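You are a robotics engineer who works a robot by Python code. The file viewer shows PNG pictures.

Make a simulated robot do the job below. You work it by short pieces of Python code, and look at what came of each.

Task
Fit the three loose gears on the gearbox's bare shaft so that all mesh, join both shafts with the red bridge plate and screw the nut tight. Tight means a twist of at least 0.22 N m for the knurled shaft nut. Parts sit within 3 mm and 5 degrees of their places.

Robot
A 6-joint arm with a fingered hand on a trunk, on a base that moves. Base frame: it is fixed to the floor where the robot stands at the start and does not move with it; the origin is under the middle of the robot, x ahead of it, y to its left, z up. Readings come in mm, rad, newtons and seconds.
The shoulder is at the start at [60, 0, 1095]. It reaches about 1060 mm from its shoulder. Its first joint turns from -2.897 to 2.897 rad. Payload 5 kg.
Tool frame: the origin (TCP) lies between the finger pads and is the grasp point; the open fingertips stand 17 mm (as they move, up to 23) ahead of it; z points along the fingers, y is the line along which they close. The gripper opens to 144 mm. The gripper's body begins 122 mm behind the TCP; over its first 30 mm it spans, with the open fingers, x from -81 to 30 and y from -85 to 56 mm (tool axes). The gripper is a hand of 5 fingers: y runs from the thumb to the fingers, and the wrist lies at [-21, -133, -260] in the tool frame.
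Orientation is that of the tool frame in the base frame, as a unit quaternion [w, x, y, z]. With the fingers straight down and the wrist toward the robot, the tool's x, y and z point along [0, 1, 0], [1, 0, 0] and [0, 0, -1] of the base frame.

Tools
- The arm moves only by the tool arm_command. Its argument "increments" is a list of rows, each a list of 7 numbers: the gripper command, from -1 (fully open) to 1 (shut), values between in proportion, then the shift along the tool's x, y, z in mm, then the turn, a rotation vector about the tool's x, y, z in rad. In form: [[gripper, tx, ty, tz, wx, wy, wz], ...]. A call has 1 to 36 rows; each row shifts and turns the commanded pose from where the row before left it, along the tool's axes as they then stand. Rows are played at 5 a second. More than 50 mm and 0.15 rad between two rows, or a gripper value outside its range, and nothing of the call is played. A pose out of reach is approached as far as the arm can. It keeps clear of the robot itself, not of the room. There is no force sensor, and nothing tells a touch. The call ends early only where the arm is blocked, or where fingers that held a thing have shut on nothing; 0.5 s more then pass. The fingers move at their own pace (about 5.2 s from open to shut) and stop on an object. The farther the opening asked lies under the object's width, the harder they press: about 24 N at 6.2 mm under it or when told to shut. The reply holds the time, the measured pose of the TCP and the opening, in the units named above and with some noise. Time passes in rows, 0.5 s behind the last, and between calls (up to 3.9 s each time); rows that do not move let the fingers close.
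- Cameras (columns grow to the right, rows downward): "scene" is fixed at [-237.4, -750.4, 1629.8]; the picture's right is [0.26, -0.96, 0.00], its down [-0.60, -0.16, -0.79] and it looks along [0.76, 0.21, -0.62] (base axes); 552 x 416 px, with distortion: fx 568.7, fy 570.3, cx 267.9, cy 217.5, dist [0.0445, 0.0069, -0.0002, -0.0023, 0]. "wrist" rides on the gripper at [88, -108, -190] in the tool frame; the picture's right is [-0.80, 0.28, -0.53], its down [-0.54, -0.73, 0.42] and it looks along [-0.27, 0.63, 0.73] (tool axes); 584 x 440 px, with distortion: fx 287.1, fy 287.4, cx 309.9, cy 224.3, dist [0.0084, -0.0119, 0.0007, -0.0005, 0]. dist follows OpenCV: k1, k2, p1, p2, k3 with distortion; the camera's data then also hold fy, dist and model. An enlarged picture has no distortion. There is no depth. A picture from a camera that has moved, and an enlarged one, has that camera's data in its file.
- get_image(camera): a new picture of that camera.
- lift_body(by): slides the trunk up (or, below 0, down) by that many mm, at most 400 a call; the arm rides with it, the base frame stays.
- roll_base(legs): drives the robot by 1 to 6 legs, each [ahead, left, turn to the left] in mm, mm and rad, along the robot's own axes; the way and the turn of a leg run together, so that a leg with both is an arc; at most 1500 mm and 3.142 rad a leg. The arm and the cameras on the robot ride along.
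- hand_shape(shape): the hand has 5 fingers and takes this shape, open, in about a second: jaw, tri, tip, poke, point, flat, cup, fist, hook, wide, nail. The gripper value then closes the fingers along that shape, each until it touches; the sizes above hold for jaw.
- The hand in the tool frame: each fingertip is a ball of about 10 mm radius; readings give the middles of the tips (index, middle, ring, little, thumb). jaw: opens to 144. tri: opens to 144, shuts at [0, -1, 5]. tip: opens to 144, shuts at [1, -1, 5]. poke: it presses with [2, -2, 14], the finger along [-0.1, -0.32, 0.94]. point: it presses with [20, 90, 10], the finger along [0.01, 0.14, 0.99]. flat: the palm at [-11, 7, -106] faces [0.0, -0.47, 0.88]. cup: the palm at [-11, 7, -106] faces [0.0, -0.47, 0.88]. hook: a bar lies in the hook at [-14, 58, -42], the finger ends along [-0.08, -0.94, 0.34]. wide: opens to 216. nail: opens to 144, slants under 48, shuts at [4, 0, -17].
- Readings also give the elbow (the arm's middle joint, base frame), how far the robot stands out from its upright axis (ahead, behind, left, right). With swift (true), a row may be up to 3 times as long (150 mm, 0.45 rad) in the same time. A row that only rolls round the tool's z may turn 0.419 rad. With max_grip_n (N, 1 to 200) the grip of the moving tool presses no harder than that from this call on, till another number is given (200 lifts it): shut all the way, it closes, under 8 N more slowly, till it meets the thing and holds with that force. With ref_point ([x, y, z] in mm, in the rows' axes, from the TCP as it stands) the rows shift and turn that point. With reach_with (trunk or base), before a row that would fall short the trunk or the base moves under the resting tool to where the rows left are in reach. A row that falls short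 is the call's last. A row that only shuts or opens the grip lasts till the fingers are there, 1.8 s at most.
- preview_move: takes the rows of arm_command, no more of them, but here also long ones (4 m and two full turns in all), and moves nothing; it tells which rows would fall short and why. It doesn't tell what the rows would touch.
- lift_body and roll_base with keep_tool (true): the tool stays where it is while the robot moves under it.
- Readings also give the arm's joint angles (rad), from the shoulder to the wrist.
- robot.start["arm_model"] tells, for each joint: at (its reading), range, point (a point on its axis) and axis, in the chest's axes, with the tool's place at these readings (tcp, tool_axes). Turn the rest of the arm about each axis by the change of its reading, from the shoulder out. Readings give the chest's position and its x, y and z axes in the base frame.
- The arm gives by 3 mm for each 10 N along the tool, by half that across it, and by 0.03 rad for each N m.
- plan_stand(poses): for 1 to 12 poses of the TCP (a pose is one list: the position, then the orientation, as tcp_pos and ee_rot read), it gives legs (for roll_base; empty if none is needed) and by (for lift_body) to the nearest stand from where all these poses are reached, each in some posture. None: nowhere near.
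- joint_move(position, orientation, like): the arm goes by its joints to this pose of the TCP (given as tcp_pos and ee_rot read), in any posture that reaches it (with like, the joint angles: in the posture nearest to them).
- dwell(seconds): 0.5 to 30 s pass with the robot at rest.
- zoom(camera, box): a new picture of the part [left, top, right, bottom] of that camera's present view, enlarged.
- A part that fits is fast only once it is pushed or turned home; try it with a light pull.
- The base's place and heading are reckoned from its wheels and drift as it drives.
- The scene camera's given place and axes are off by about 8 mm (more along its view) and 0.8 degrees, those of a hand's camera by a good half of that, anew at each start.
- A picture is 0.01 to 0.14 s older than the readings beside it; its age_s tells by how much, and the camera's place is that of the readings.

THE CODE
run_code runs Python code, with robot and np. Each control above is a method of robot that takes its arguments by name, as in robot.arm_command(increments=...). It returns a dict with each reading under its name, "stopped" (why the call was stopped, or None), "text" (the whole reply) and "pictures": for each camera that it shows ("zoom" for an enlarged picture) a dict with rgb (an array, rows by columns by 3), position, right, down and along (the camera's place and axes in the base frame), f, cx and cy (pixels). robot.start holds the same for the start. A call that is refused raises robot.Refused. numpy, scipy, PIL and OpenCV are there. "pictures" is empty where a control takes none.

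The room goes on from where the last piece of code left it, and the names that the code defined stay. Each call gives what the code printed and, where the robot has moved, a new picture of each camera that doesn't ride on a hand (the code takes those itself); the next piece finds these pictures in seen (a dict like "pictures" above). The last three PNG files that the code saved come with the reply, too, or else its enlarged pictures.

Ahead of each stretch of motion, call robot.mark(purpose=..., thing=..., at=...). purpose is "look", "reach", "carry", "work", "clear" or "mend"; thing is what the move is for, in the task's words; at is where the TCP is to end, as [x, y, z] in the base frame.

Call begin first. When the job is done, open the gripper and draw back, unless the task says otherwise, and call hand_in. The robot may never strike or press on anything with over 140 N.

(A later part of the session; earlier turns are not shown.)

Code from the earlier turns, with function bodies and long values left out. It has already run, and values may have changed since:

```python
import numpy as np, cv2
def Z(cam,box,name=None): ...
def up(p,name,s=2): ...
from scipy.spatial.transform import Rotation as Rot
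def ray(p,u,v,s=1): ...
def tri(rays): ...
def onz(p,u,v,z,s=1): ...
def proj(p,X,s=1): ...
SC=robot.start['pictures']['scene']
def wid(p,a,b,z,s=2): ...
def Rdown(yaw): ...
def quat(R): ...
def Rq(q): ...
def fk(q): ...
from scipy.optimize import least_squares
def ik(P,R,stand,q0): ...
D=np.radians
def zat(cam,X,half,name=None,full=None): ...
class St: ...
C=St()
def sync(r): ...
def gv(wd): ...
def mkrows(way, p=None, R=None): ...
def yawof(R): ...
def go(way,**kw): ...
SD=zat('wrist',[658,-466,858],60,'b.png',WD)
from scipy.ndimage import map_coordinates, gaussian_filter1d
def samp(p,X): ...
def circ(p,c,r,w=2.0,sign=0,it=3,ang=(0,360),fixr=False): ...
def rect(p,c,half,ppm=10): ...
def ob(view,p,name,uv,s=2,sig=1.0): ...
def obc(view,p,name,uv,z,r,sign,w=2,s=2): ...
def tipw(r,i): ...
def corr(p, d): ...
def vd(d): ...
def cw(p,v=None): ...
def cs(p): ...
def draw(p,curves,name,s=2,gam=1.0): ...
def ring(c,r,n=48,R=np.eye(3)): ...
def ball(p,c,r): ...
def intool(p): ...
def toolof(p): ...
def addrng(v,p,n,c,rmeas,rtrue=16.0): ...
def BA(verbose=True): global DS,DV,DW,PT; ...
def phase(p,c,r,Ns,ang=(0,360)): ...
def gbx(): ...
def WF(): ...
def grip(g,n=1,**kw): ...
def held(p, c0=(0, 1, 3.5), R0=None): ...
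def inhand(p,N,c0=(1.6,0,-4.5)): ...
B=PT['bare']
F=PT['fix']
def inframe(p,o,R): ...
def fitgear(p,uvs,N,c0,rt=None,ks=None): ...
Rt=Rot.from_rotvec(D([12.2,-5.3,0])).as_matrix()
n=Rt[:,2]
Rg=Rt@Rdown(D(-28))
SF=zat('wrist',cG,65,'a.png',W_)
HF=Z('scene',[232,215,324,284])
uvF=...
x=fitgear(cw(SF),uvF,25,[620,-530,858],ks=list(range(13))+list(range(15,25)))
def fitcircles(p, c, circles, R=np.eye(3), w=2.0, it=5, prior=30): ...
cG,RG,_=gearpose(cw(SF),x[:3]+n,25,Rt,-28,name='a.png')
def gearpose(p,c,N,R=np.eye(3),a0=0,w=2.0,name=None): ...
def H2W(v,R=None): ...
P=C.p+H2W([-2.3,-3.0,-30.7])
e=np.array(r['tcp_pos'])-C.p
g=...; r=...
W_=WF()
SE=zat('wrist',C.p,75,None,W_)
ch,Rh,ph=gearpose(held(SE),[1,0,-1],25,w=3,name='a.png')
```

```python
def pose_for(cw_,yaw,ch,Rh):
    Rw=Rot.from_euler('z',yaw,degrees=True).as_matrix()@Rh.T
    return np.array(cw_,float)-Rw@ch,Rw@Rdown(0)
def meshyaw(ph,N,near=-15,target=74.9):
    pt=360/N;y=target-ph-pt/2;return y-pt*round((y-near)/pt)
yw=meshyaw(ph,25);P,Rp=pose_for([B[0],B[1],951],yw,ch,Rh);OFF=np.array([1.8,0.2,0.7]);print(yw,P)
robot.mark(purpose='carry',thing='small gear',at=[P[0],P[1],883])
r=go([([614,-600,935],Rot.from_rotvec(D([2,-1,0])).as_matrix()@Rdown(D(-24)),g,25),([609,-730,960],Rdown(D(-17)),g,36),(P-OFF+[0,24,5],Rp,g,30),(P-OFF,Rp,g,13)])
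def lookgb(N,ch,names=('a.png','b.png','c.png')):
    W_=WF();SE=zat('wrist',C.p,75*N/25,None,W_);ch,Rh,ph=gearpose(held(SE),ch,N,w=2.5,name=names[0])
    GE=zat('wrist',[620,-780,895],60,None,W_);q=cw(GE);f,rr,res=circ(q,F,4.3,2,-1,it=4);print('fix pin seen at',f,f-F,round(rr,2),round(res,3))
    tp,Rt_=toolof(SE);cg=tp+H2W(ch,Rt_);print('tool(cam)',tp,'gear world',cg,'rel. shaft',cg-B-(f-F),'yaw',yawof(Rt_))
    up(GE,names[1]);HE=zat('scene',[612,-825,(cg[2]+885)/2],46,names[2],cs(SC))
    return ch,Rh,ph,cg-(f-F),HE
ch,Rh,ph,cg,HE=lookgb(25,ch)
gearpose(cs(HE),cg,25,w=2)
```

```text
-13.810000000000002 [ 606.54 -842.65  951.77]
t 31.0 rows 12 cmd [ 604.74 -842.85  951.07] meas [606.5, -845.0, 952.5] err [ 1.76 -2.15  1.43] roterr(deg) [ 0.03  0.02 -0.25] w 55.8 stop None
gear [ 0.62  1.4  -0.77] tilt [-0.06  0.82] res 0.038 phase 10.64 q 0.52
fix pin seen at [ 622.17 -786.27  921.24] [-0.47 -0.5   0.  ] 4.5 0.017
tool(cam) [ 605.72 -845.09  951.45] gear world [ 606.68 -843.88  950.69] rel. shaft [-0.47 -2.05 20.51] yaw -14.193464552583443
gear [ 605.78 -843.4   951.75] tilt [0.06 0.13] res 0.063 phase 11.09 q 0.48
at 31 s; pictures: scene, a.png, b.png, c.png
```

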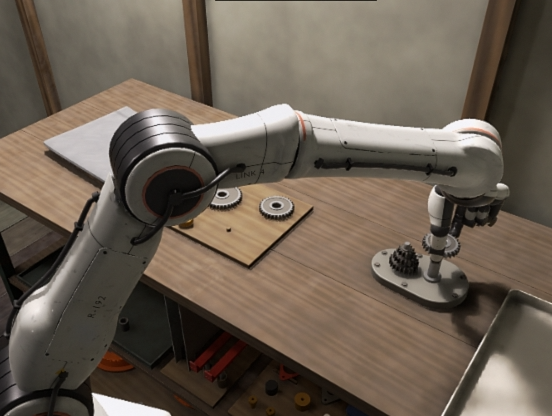

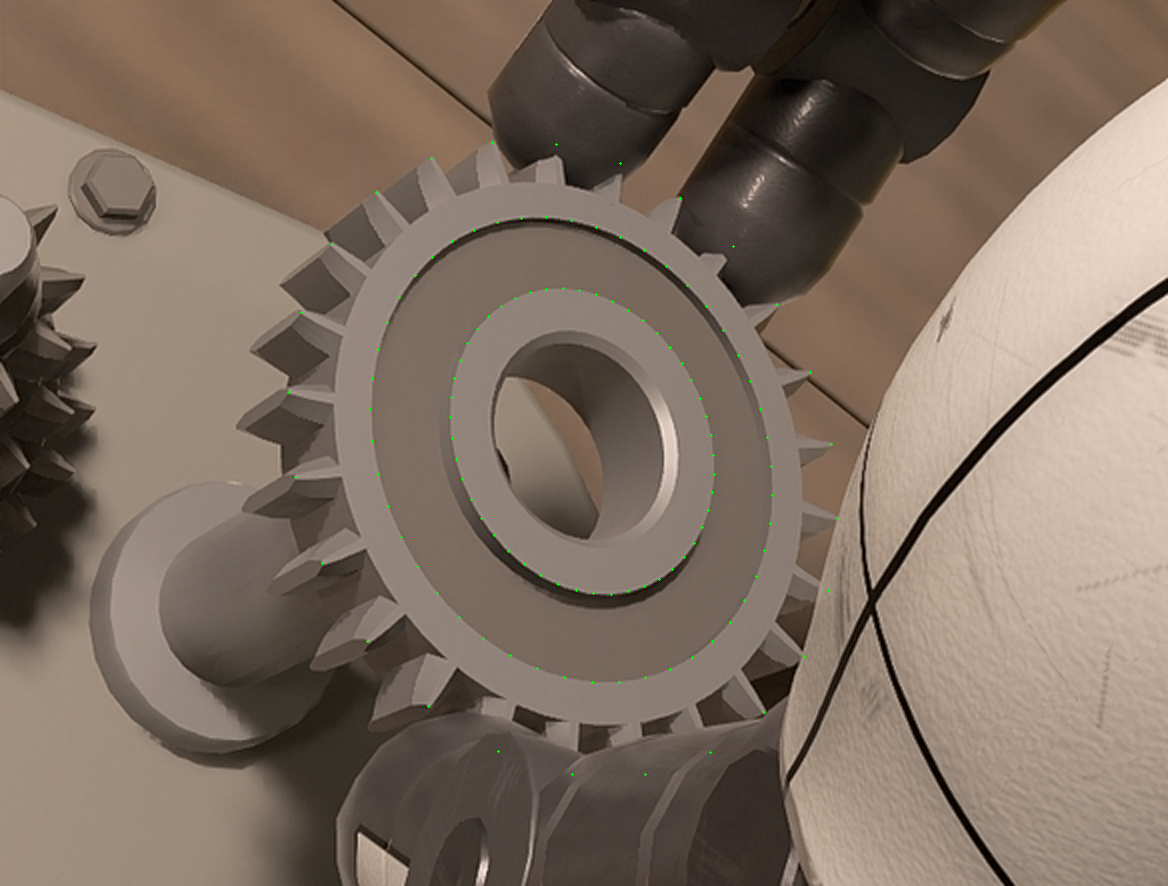

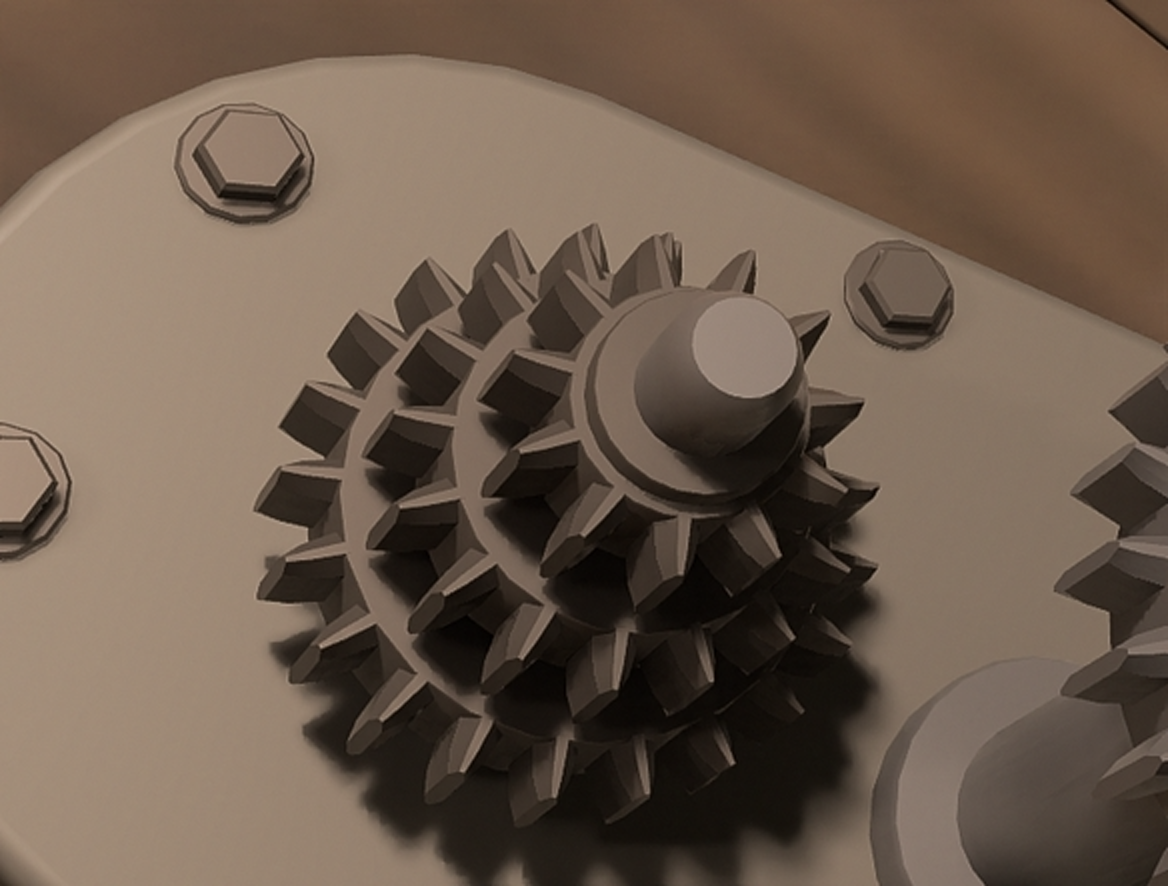

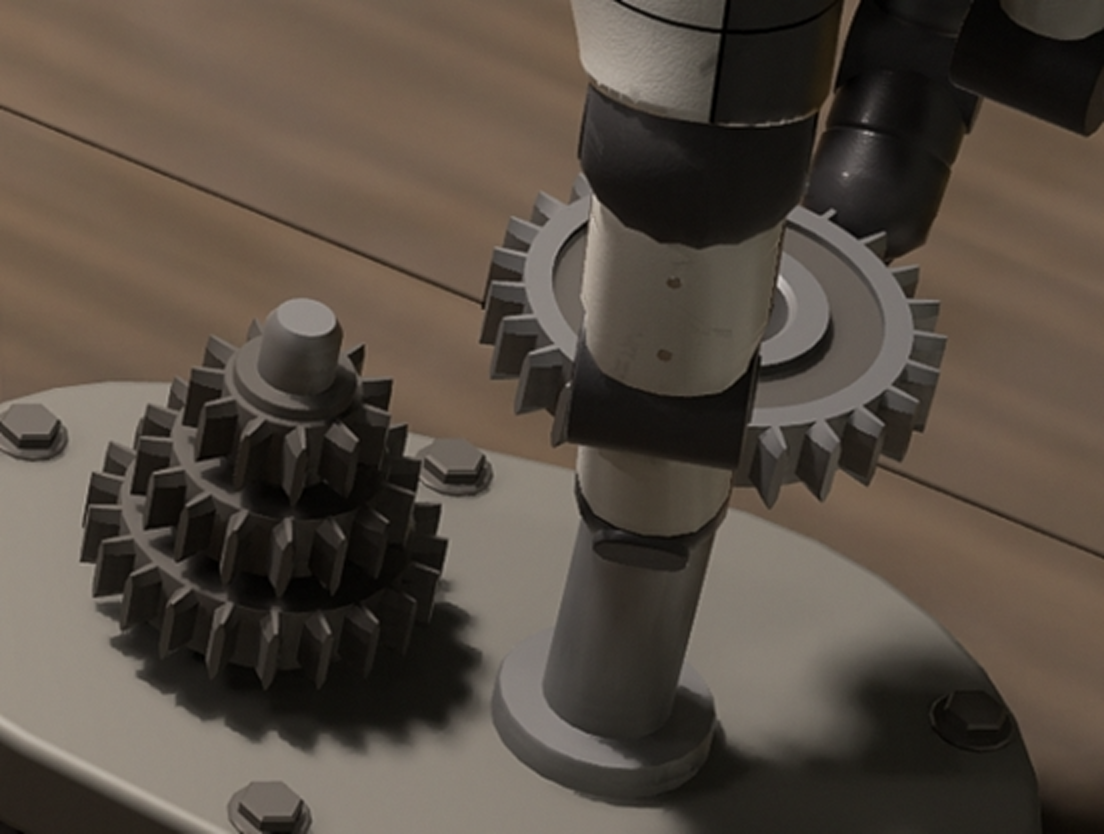

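```python
def RZ(d): return Rot.from_euler('z',d,degrees=True).as_matrix()
P=C.p+[0.6,2.1,0];Rp=RZ(-0.8)@C.R
r=go([(P-[0,0,5],Rp,g,8),(P-[0,0,23],Rp,g,9)])
def lookpin(N,ch,name='a.png'):
    W_=WF();SE=zat('wrist',C.p,75*N/25,None,W_);qh=held(SE);ch,Rh,ph=gearpose(qh,ch,N,w=2.5)
    tp,Rt_=toolof(SE);cg=tp+H2W(ch,Rt_)
    PE=zat('wrist',(B+F)/2,62,None,W_);q=cw(PE)
    f,rf,res=circ(q,F,4.5,1.5,-1,it=4);b,rb,res2=circ(q,B+(f-F),4.7,0.8,-1,it=4)
    print('pins seen',f-F,round(rf,2),round(res,2),b-B,round(rb,2),round(res2,2),'dist',np.linalg.norm((f-b)[:2]))
    print('gear world',cg,'rel. shaft',cg-b,'yaw',yawof(Rt_),'want',meshyaw(ph,N,yawof(Rt_)))
    draw(q,[ring(b,rb,24),ring(f,rf,24)],name);HE=zat('scene',[612,-825,900],46,'b.png',cs(SC))
    gearpose(cs(HE),cg,N,w=2)
    return ch,Rh,ph,cg,b
ch,Rh,ph,cg,b=lookpin(25,ch)
```

```text
t 32.0 rows 3 cmd [ 605.34 -840.75  928.07] meas [606.3, -841.4, 928.8] err [ 0.96 -0.65  0.73] roterr(deg) [0.05 0.18 0.07] w 55.8 stop None
gear [ 0.58  1.16 -0.78] tilt [-0.11  0.74] res 0.038 phase 9.92 q 0.52
pins seen [-0.36  0.02  0.  ] 4.52 0.02 [-0.09 -0.23  0.  ] 5.0 0.03 dist 57.733298274592585
gear world [ 607.14 -840.81  927.36] rel. shaft [-0.39  0.76 -2.81] yaw -14.605920696184045 want -14.219999999999999
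gear [ 606.43 -841.03  927.82] tilt [0.14 0.22] res 0.063 phase 10.01 q 0.39
at 32 s; pictures: scene, a.png, b.png
```

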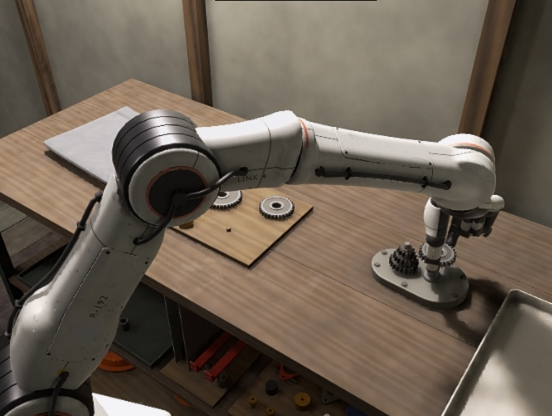

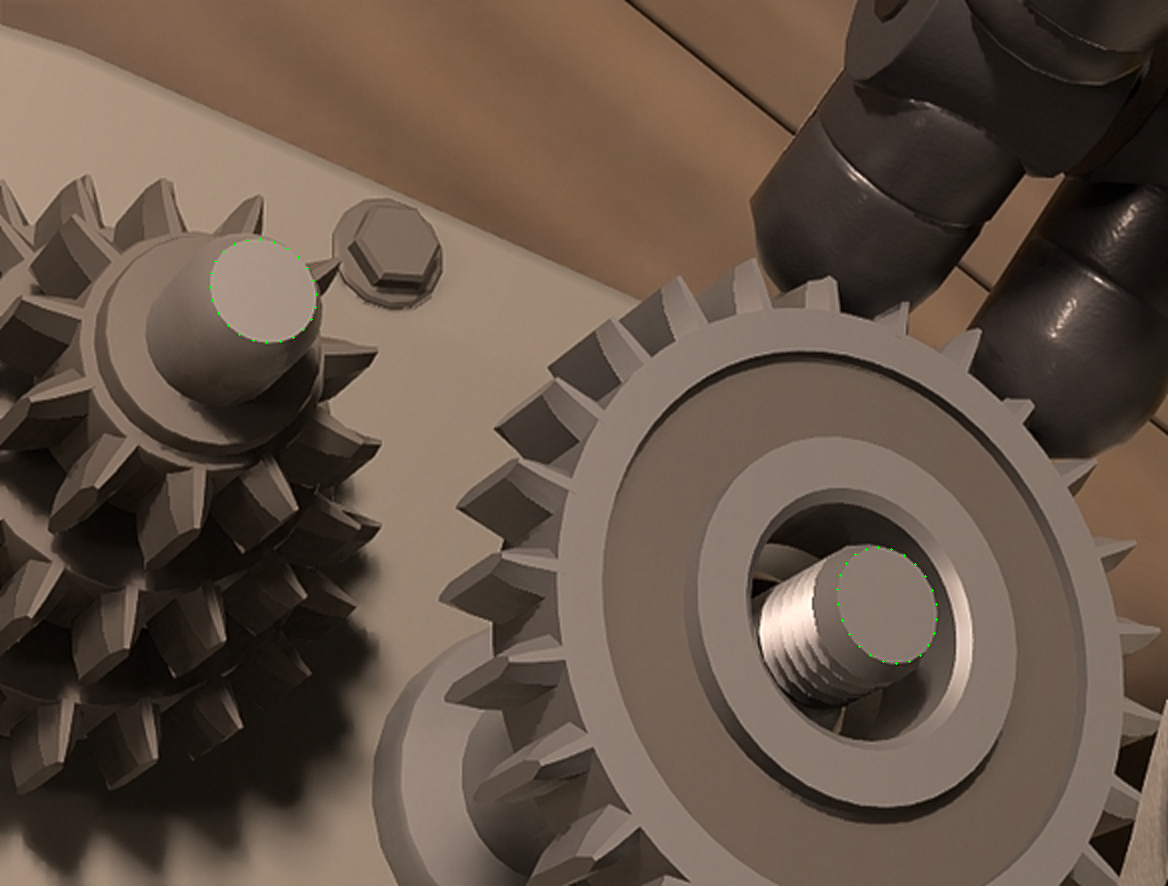

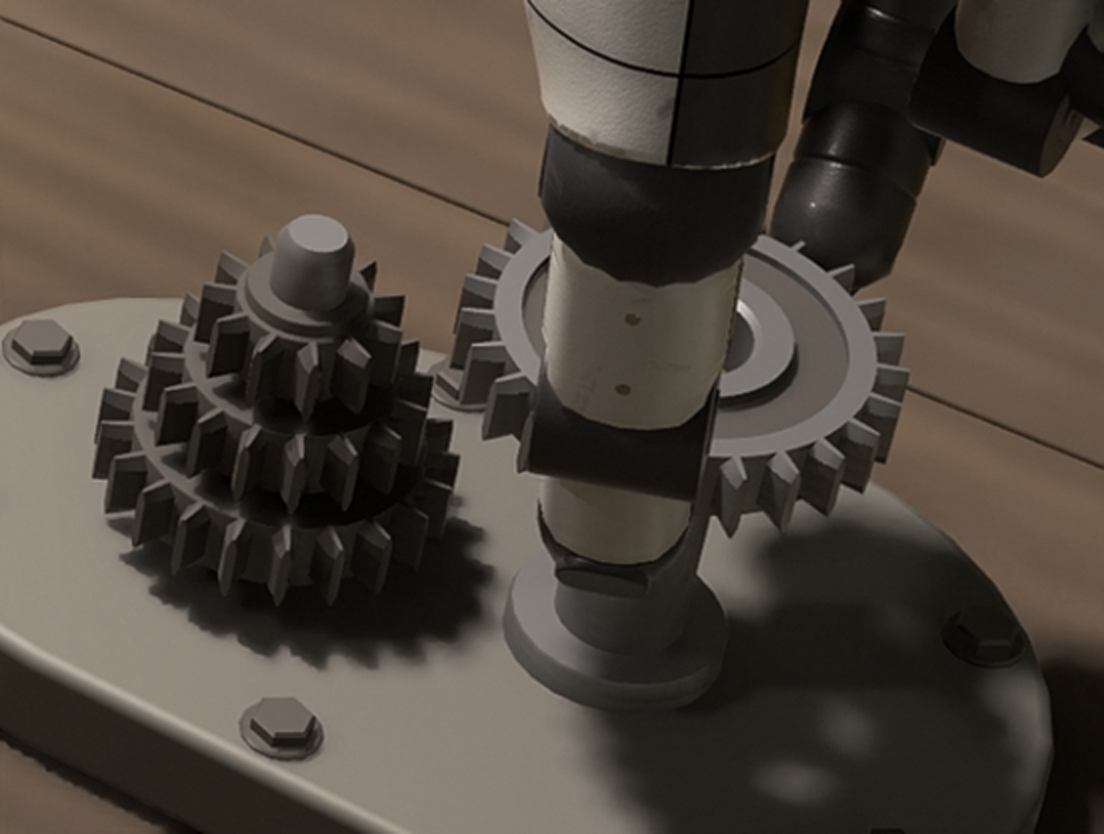

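```python
P=C.p+[0.4,-0.6,0];Rp=RZ(0.3)@C.R
def lag(r): return r['tcp_pos'][2]-C.p[2]-0.7
r=go([(P-[0,0,2],Rp,g,4),(P-[0,0,12],Rp,g,4)])
def quick(N):
    W_=WF();SE=zat('wrist',C.p,75*N/25,None,W_);c,R,p=gearpose(held(SE),ch,N,w=2.5);tp,Rt_=toolof(SE);print('world',tp+H2W(c,Rt_));return c,R,p
c,_,_=quick(25)
if lag(r)<2.5 and abs(c[2]-ch[2])<1.5:
    r=go([(P-[0,0,30],Rp,g,7),(P-[0,0,38],Rp,g,4)]);c,_,_=quick(25)
    if lag(r)<2.5 and abs(c[2]-ch[2])<1.5:
        r=go([(P-[0,0,46.5],Rp,g,4.5)])
ch,Rh,ph,cg,b=lookpin(25,ch)
_=zat('wrist',[614,-818,882],55,'c.png')
```

```text
t 33.1 rows 4 cmd [ 605.74 -841.35  916.07] meas [605.9, -841.6, 916.8] err [ 0.16 -0.25  0.73] roterr(deg) [ 0.05  0.18 -0.23] w 55.8 stop None
gear [ 0.46  1.57 -0.83] tilt [-0.66  0.63] res 0.038 phase 9.02 q 0.56
world [ 607.72 -840.88  915.77]
t 34.4 rows 5 cmd [ 605.74 -841.35  890.07] meas [606.2, -842.0, 890.3] err [ 0.46 -0.65  0.23] roterr(deg) [ 0.03  0.02 -0.23] w 55.4 stop None
gear [ 0.61  1.27 -0.84] tilt [-0.2   0.58] res 0.039 phase 9.59 q 0.57
world [ 605.6  -840.12  888.64]
t 35.1 rows 2 cmd [ 605.74 -841.35  881.57] meas [606.3, -842.7, 880.9] err [ 0.56 -1.35 -0.67] roterr(deg) [ 0.12  0.09 -0.23] w 55.4 stop None
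gear [ 0.58  1.14 -0.85] tilt [-0.22  0.53] res 0.038 phase 9.69 q 0.45
pins seen [-0.1   0.29  0.  ] 4.59 0.06 [0.1  0.03 0.  ] 5.01 0.04 dist 57.75700302451215
gear world [ 607.09 -840.8   881.47] rel. shaft [ -0.64   0.5  -48.71] yaw -14.615577065881121 want -13.989999999999995
gear [ 606.51 -841.2   881.77] tilt [0. 0.] res 0.064 phase 9.24 q 0.43
at 35 s; pictures: scene, a.png, b.png, c.png
```

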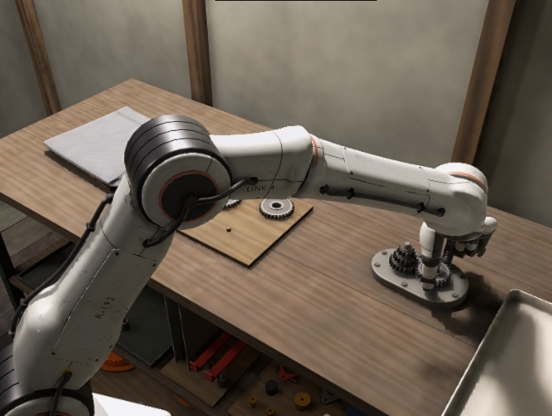

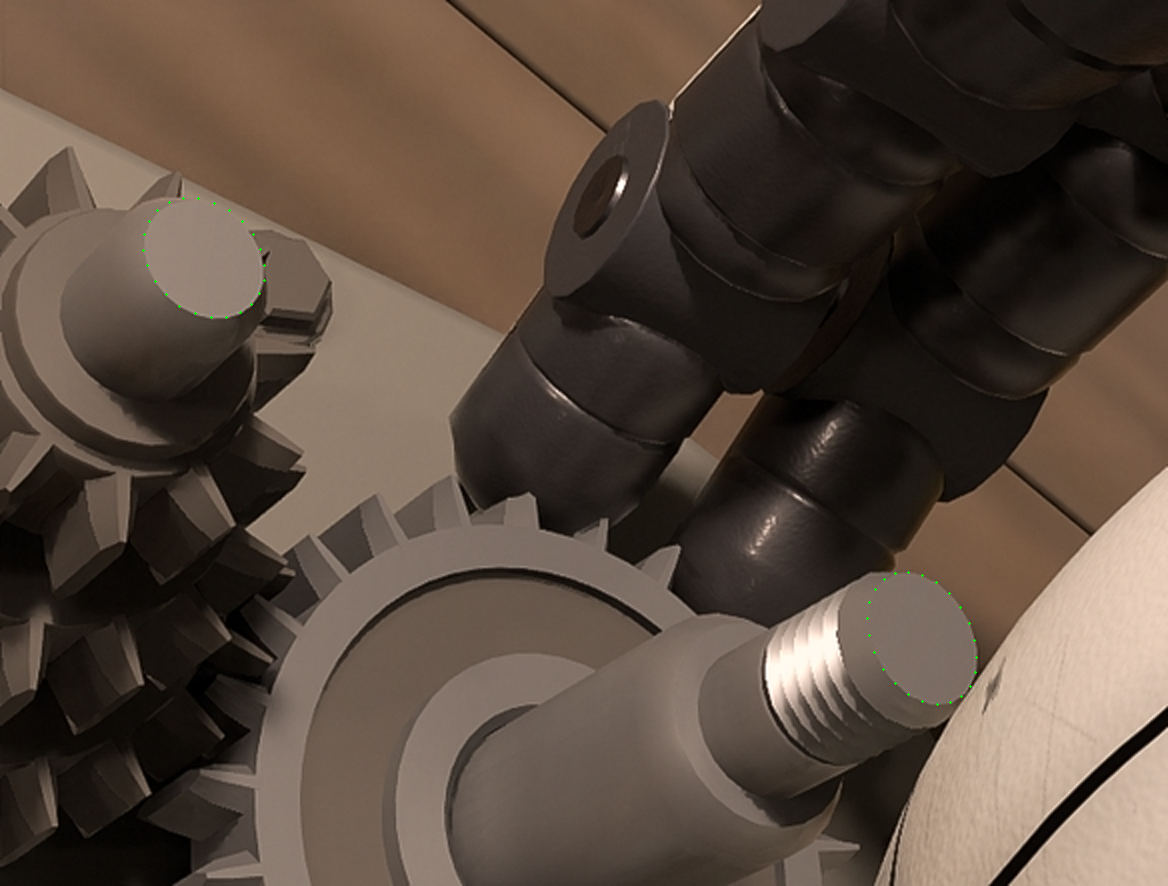

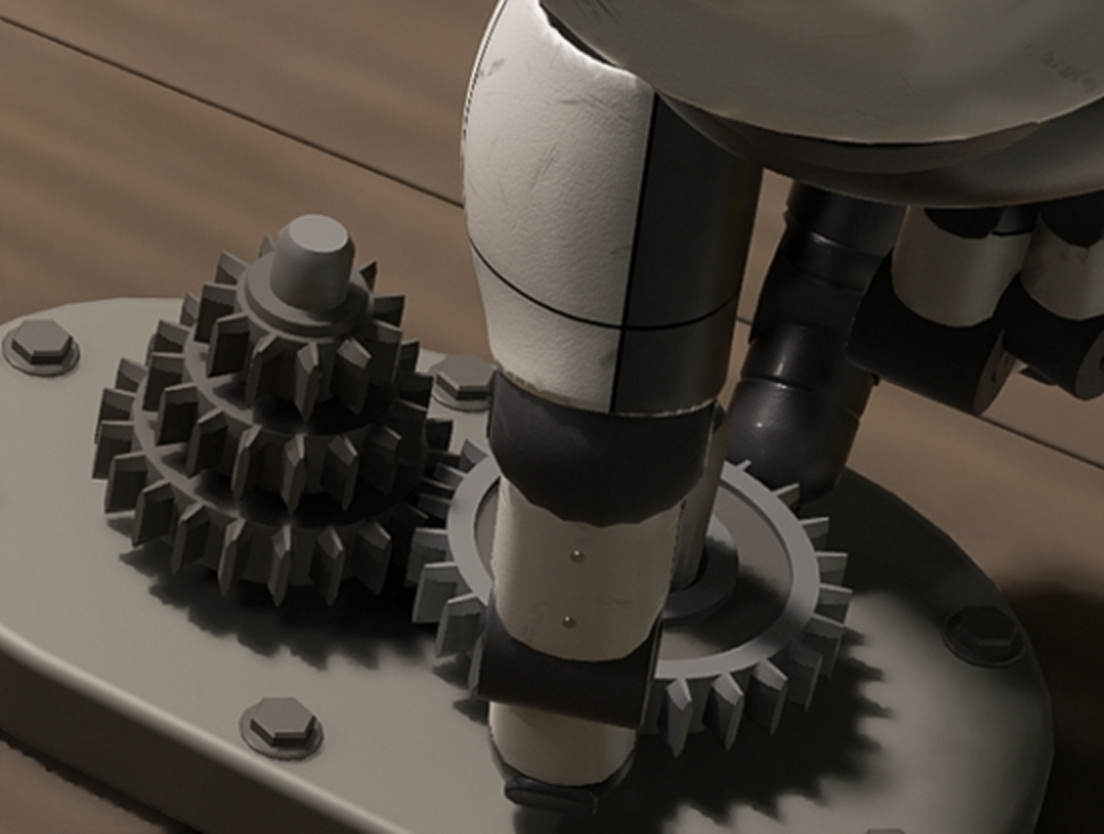

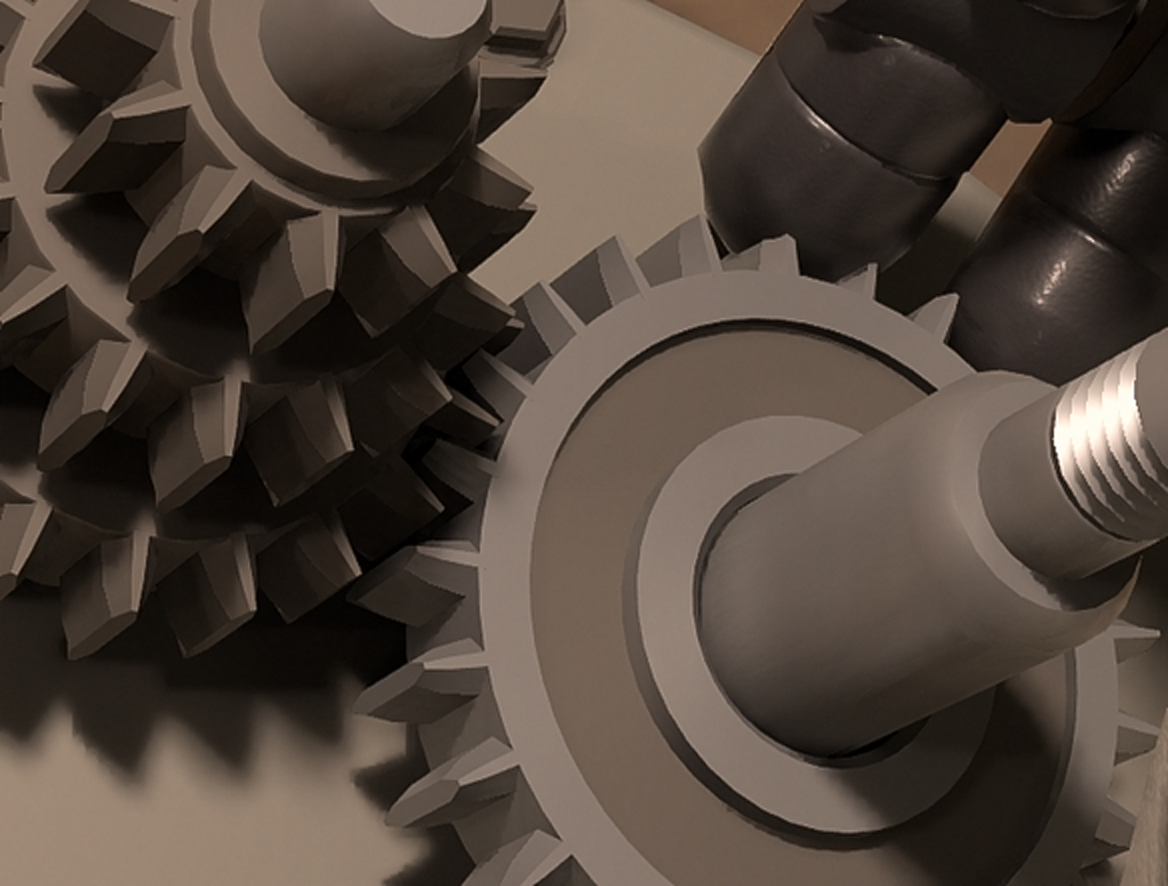

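```python
robot.mark(purpose='clear',thing='small gear',at=(C.p+[0,0,80]).tolist())
r=grip(gv(78),1)
P0=C.p.copy()
r=go([(P0+[0,0,25],C.R,gv(84),25),(P0+[0,0,75],C.R,gv(92),50)])
HE=zat('scene',[612,-825,900],46,'b.png',cs(SC));gearpose(cs(HE),[607,-841,882],25,w=2)
W_=WF();GE=zat('wrist',[612,-815,885],70,'c.png',W_);q=cw(GE);gearpose(q,[607,-841,882],25,w=2)
f,rf,res=circ(q,F,4.5,1.5,-1,it=4);print(f-F)
for N,z in ((21,880.8),(16,894.8),(11,908.8)): print(phase(q,[f[0]-.2,f[1]+.15,z],N*1.25,[N],(70,200)))
PM=np.array([745.3,-500.5,893])-OFF
robot.mark(purpose='reach',thing='medium gear',at=[745.3,-500.5,868.5])
r=go([(P0+[12,35,85],Rdown(D(-14)),gv(92),40),(PM+[-16,-42,35],Rdown(D(-6)),gv(92),48),(PM+[0,0,10],Rdown(D(-5)),gv(92),27),(PM,Rdown(D(-5)),gv(92),12)])
W_=WF();SE=zat('wrist',PT['M'],80,None,W_);ch,Rh,ph=gearpose(held(SE),[1,0,-26],30,w=3,name='a.png');print(toolof(SE)[0],r['fingertips'])
```

```text
t 36.8 w 78.6 err [ 0.36 -0.95 -0.47] tips [[12.1, 49.2, 6.6], [-12.7, 49.5, 6.0], [0.1, -50.9, 4.1]] None
t 37.9 rows 2 cmd [ 605.74 -841.35  956.57] meas [606.9, -842.1, 956.3] err [ 1.16 -0.75 -0.27] roterr(deg) [-0.06 -0.05 -0.32] w 91.3 stop None
gear [ 606.73 -840.99  881.35] tilt [-0.03  0.06] res 0.062 phase 9.75 q 0.5
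gear [ 607.68 -840.6   880.82] tilt [ 0.12 -0.15] res 0.039 phase 9.57 q 0.56
[0.01 0.29 0.  ]
[(21, np.float64(0.71), np.float64(14.04))]
[(16, np.float64(0.73), np.float64(7.49))]
[(11, np.float64(0.64), np.float64(25.91))]
t 41.2 rows 11 cmd [ 743.5 -500.7  892.3] meas [745.0, -499.7, 891.3] err [ 1.5  1.  -1. ] roterr(deg) [ 0.01  0.16 -0.43] w 91.4 stop None
gear [  1.84   0.05 -25.52] tilt [ 0.08 -0.15] res 0.04 phase 0.94 q 0.82
[ 744.75 -500.47  892.22] [[12.9, 56.3, 6.0], [-12.2, 56.0, 5.5], [-34.6, -9.8, -78.4], [-50.1, -12.1, -88.1], [0.4, -56.9, 4.0]]
at 41 s; pictures: scene, b.png, c.png, a.png
```

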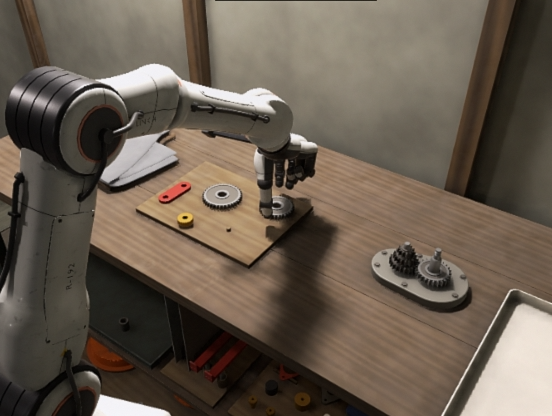

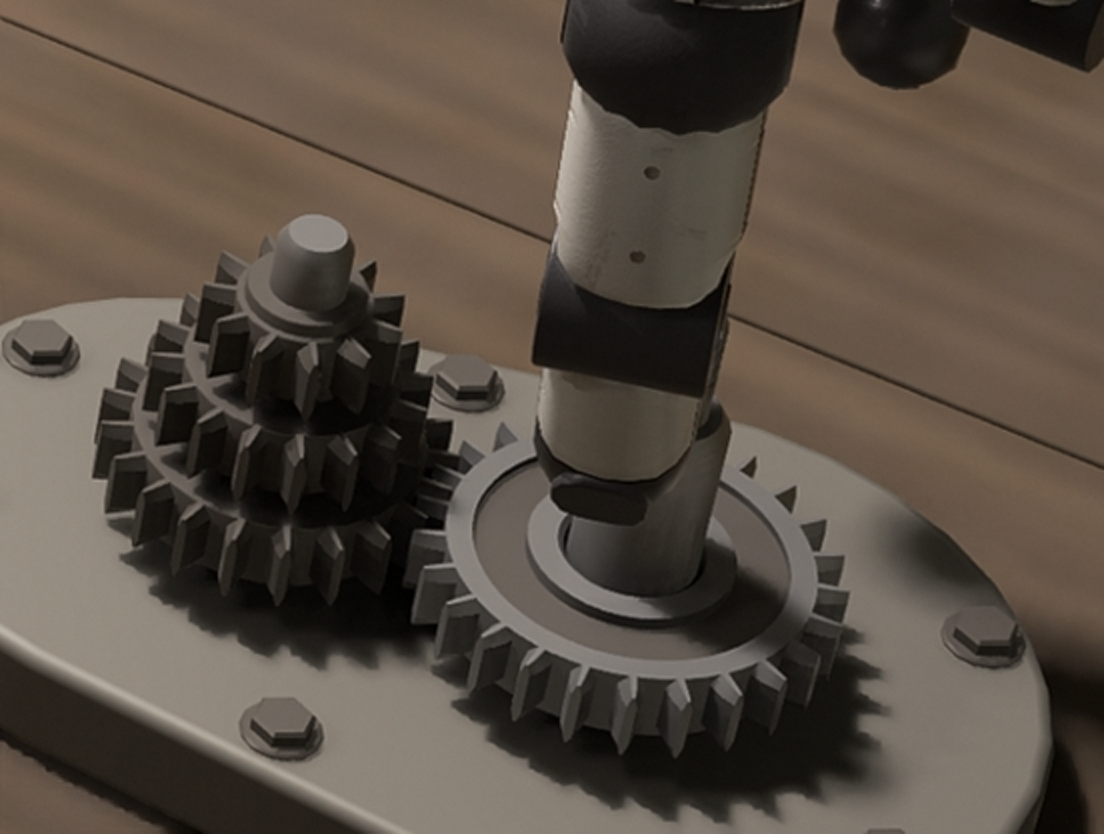

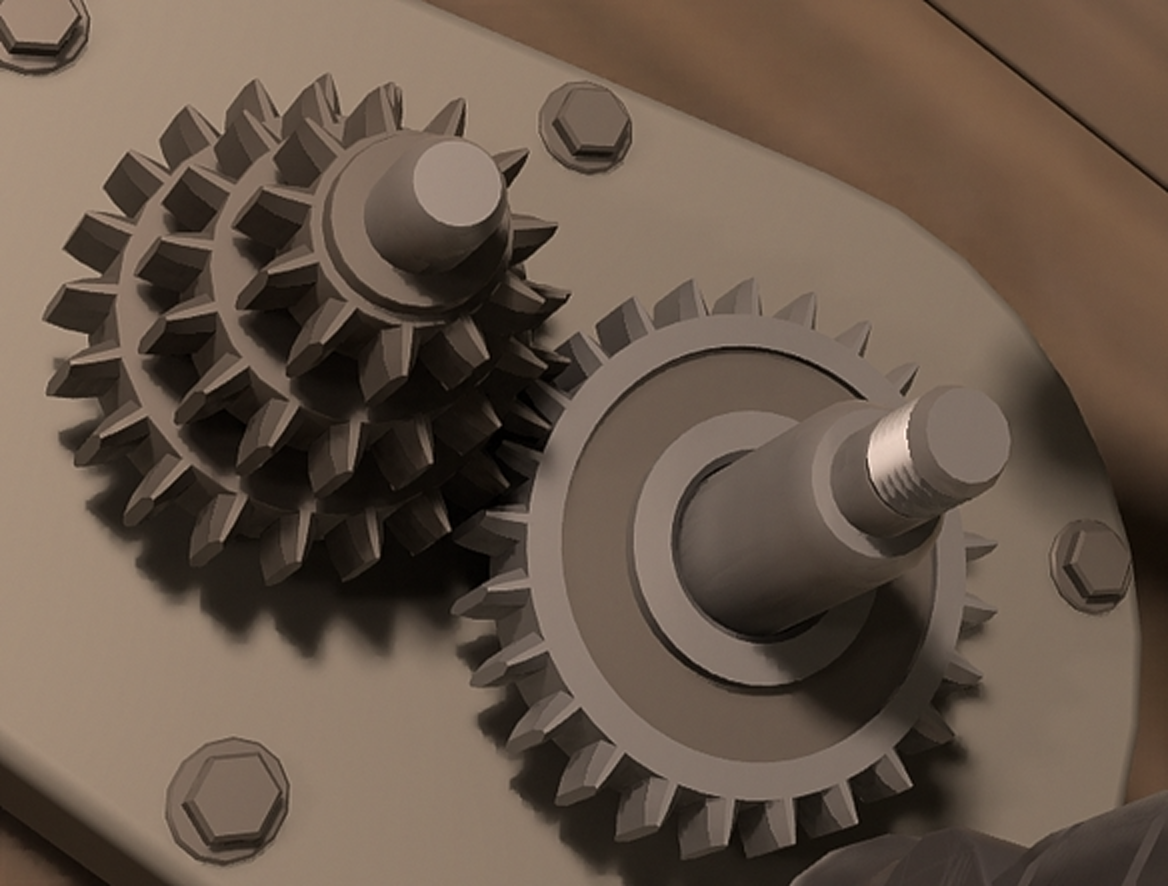

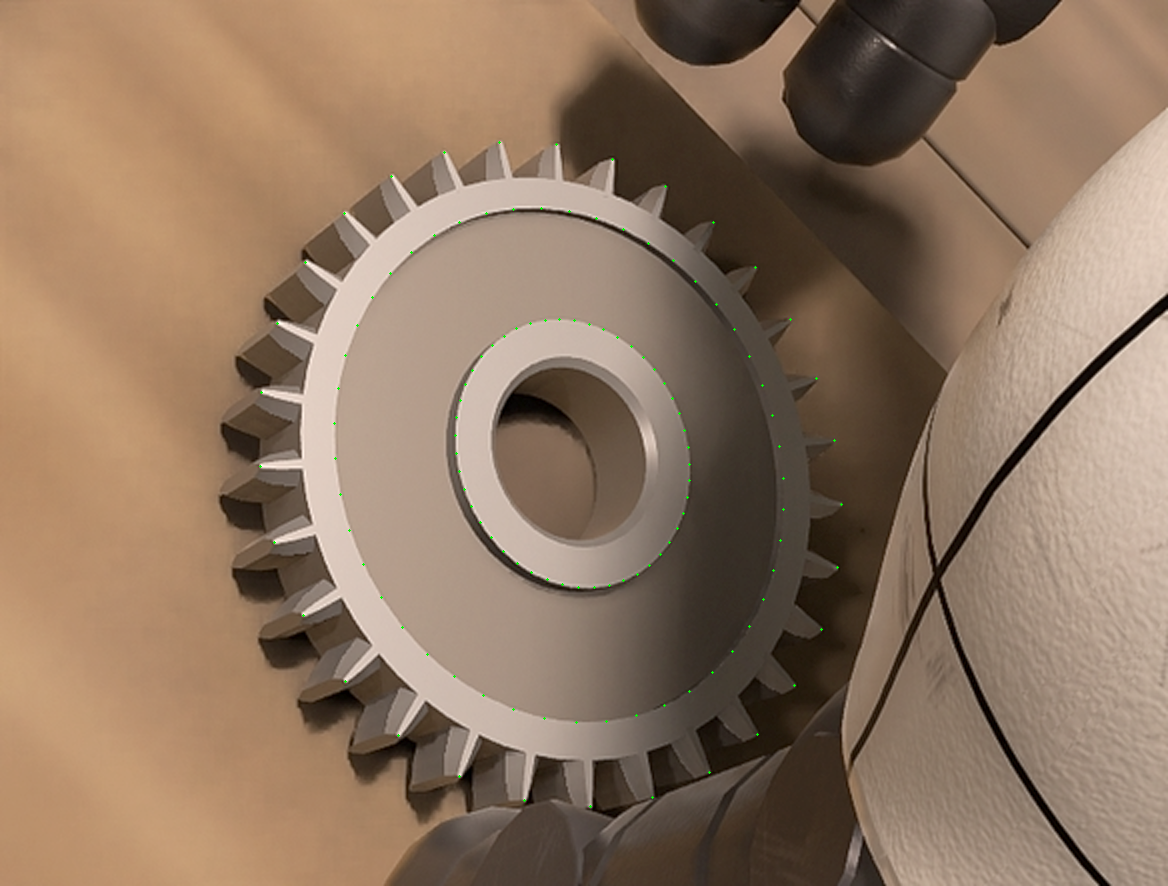

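```python
P=C.p+H2W([0.8,0,-24.0])
r=go([(P+[0,0,6],C.R,gv(86),9),(P,C.R,gv(86),3)])
ch=np.array([1,0,-2.5]);c,_,_=quick(30);print(r['fingertips'])
if abs(c[2]+2.5)<3 and np.linalg.norm(c[:2]-[1,0])<3:
    g=gv(58);r=grip(g,2);ch,Rh,ph=quick(30)
W_=WF();SE=zat('wrist',C.p,90,'a.png',W_);HE=zat('scene',C.p,46,'b.png',cs(SC))
```

```text
t 42.6 rows 5 cmd [ 744.3  -500.77  868.3 ] meas [744.9, -501.5, 868.8] err [ 0.6  -0.73  0.5 ] roterr(deg) [-0.08 -0.08 -0.35] w 86.3 stop None
gear [ 1.38  1.06 -2.58] tilt [ 0.22 -0.05] res 0.038 phase 1.01 q 0.78
world [ 744.69 -501.31  865.82]
[[12.3, 52.1, 5.6], [-12.0, 53.1, 6.5], [-34.4, -10.3, -77.8], [-52.5, -12.1, -87.0], [-0.6, -54.6, 4.1]]
t 44.1 w 68.6 err [ 0.1  -0.43  1.4 ] tips [[12.8, 45.3, 6.5], [-12.2, 45.1, 5.0], [0.2, -46.2, 3.2]] None
gear [ 0.47 -0.86 -2.73] tilt [ 0.06 -0.35] res 0.049 phase 3.83 q 0.81
world [ 744.97 -501.74  866.13]
at 44 s; pictures: scene, a.png, b.png
```

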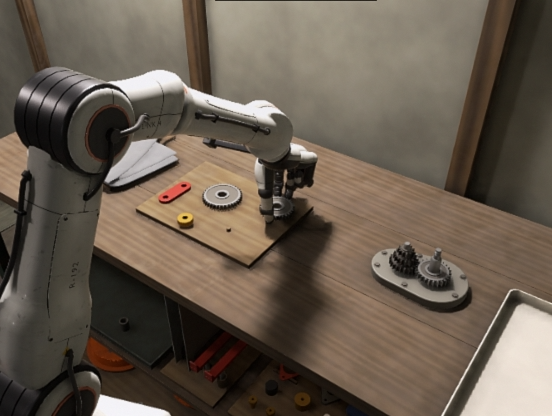

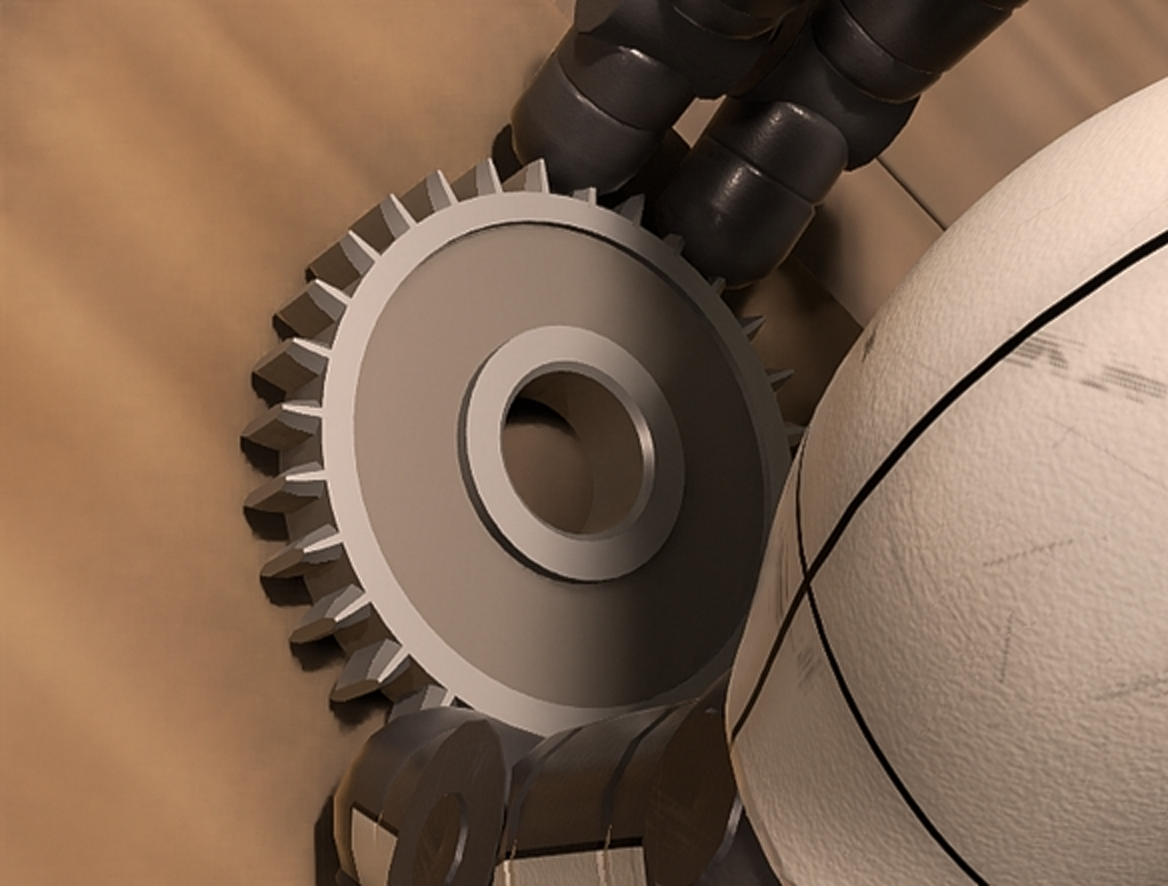

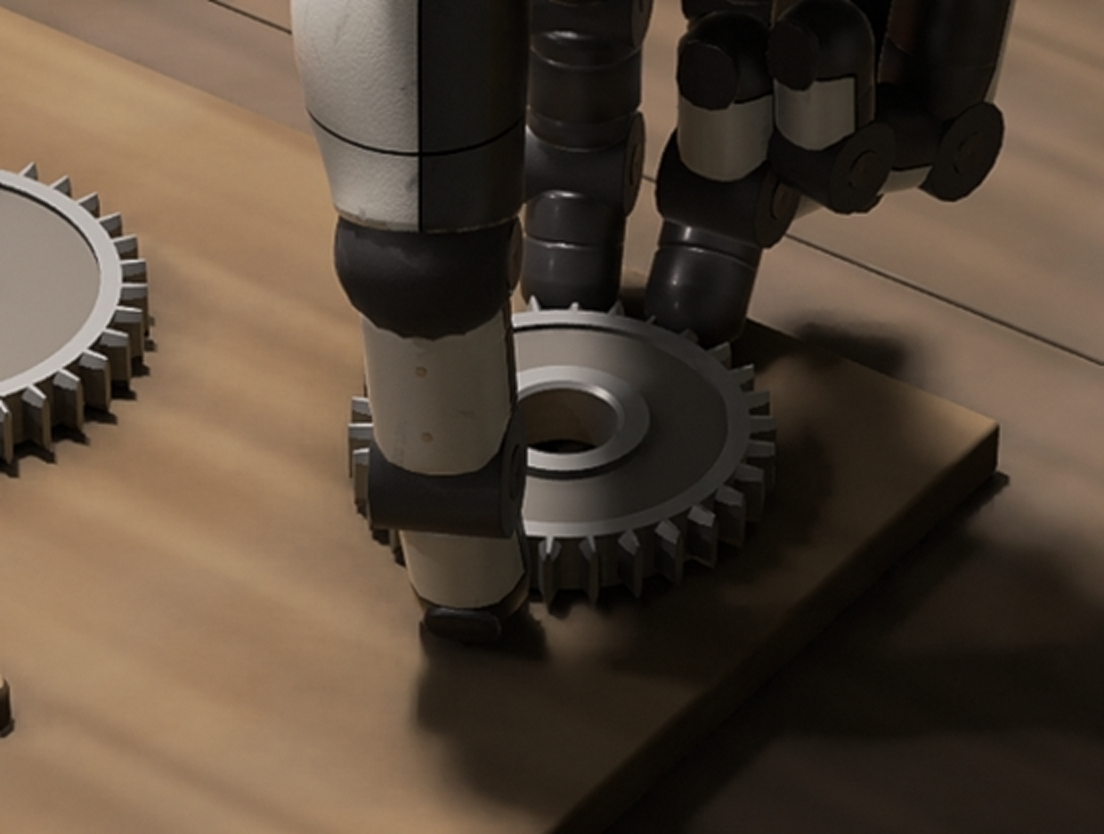

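```python
robot.mark(purpose='carry',thing='medium gear',at=[607,-841,898])
r=go([(C.p+[0,0,6],C.R,g,6),(C.p+[-2,-5,26],C.R,g,11)]);print(r['fingertips'])
ch,Rh,ph=quick(30)
HE=zat('scene',C.p,46,'b.png',cs(SC))
```

```text
t 45.1 rows 3 cmd [ 742.3  -505.77  894.3 ] meas [742.9, -505.3, 893.6] err [ 0.6   0.47 -0.7 ] roterr(deg) [ 0.08 -0.08 -0.43] w 67.5 stop None
[[13.5, 44.2, 5.8], [-12.2, 45.1, 5.0], [-36.8, -7.0, -92.9], [-53.8, -7.4, -100.5], [-0.5, -46.8, 3.6]]
gear [ 0.02 -1.11 -3.44] tilt [ 0.93 -0.78] res 0.047 phase 4.0 q 0.8
world [ 744.1  -507.51  891.05]
at 45 s; pictures: scene, b.png
```

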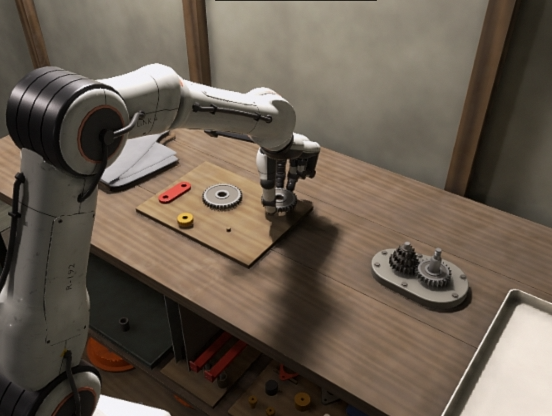

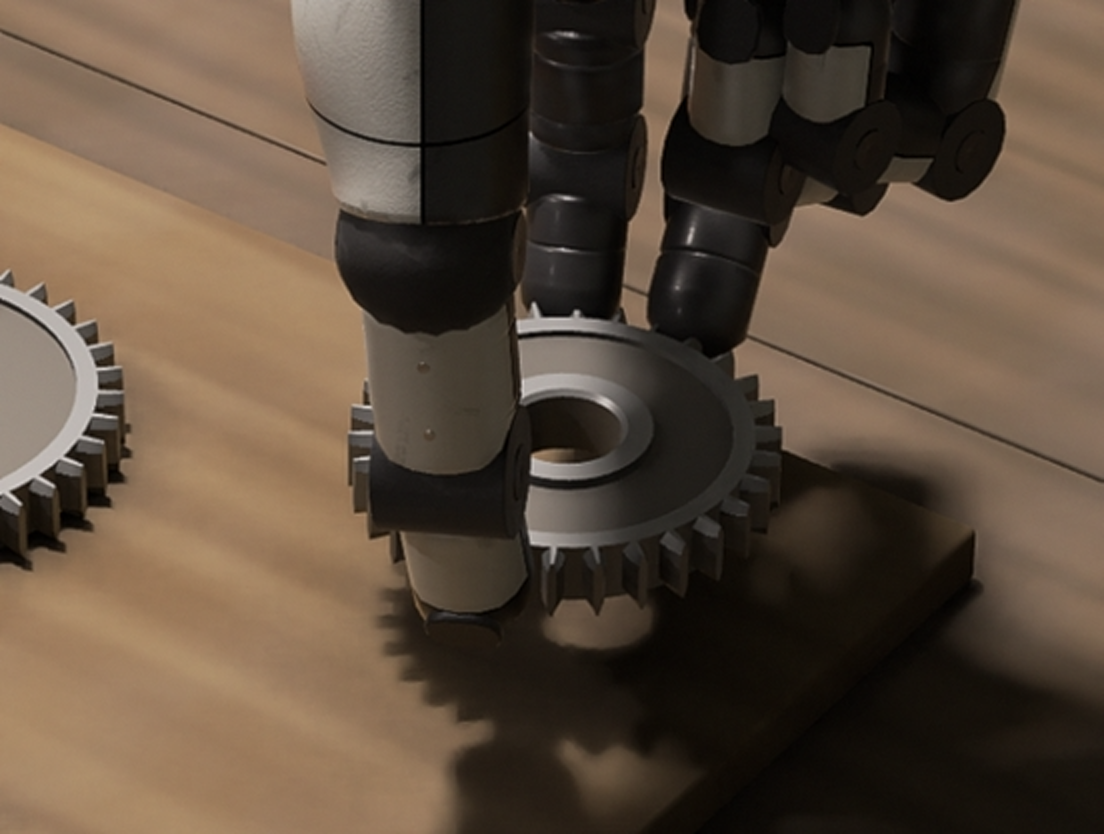

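```python
r=robot.dwell(seconds=1.0);print(r['time_s'],r['width'],r['fingertips'])
ch,Rh,ph=quick(30)
```

```text
46.1 67.5 [[13.5, 44.2, 5.8], [-12.2, 45.1, 5.0], [-36.8, -7.0, -92.9], [-53.8, -7.4, -100.5], [-0.5, -46.8, 3.6]]
gear [ 0.03 -1.11 -3.47] tilt [ 0.95 -0.8 ] res 0.039 phase 4.01 q 0.8
world [ 744.23 -507.87  890.71]
at 46 s; pictures: scene, 138_zoom.png
```

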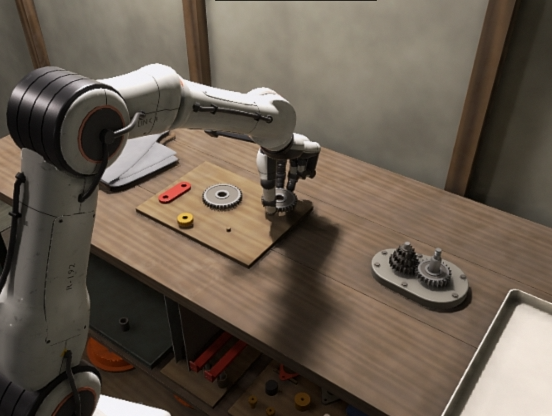

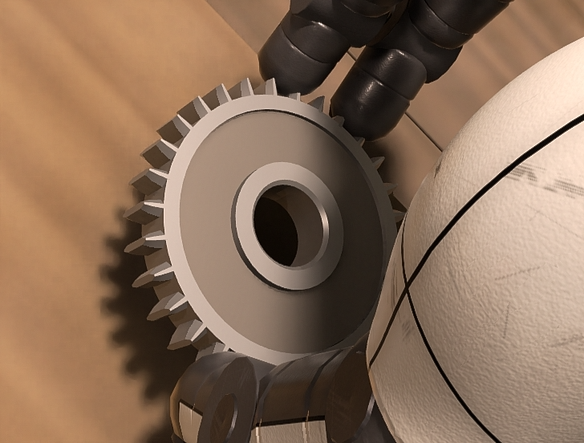

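```python
def bez(ctrl,R1,g,n,rfrac=(0,1)):
    pts_=[C.p.copy()]+[np.array(c,float) for c in ctrl];rv=Rot.from_matrix(C.R.T@R1).as_rotvec();way=[]
    for i in range(1,n+1):
        t=i/n;s=0.2*t+0.8*(0.5-0.5*np.cos(np.pi*t));q=np.array(pts_)
        while len(q)>1:q=q[:-1]*(1-s)+q[1:]*s
        u=np.clip((s-rfrac[0])/(rfrac[1]-rfrac[0]),0,1)
        way.append((q[0],C.R@Rot.from_rotvec(rv*u).as_matrix(),g,49,0.148))
    return way
OFF=np.array([1.0,-0.5,0.0])
yw=meshyaw(ph,30);P,Rp=pose_for([B[0],B[1],952],yw,ch,Rh);P=P-OFF;print(yw,P)
r=go(bez([C.p+[-25,-65,60],P+[35,90,18],P],Rp,g,16))
ch,Rh,ph,cg,HE=lookgb(30,ch)
_=gearpose(cs(HE),cg,30,w=2)
```

```text
-19.11 [ 607.02 -839.74  955.46]
t 50.2 rows 16 cmd [ 607.02 -839.74  955.46] meas [607.8, -840.3, 955.3] err [ 0.78 -0.56 -0.16] roterr(deg) [-0.1  -0.04 -0.01] w 67.4 stop None
gear [ 0.27 -0.93 -3.55] tilt [ 0.95 -0.69] res 0.039 phase 3.64 q 0.59
fix pin seen at [ 622.15 -785.55  921.24] [-0.49  0.22  0.  ] 4.52 0.017
tool(cam) [ 607.33 -840.9   955.68] gear world [ 607.22 -841.92  952.14] rel. shaft [ 0.1  -0.8  21.97] yaw -19.171198380094452
gear [ 606.55 -842.15  952.85] tilt [-0.3  0.2] res 0.063 phase 8.53 q 0.31
at 50 s; pictures: scene, a.png, b.png, c.png
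```

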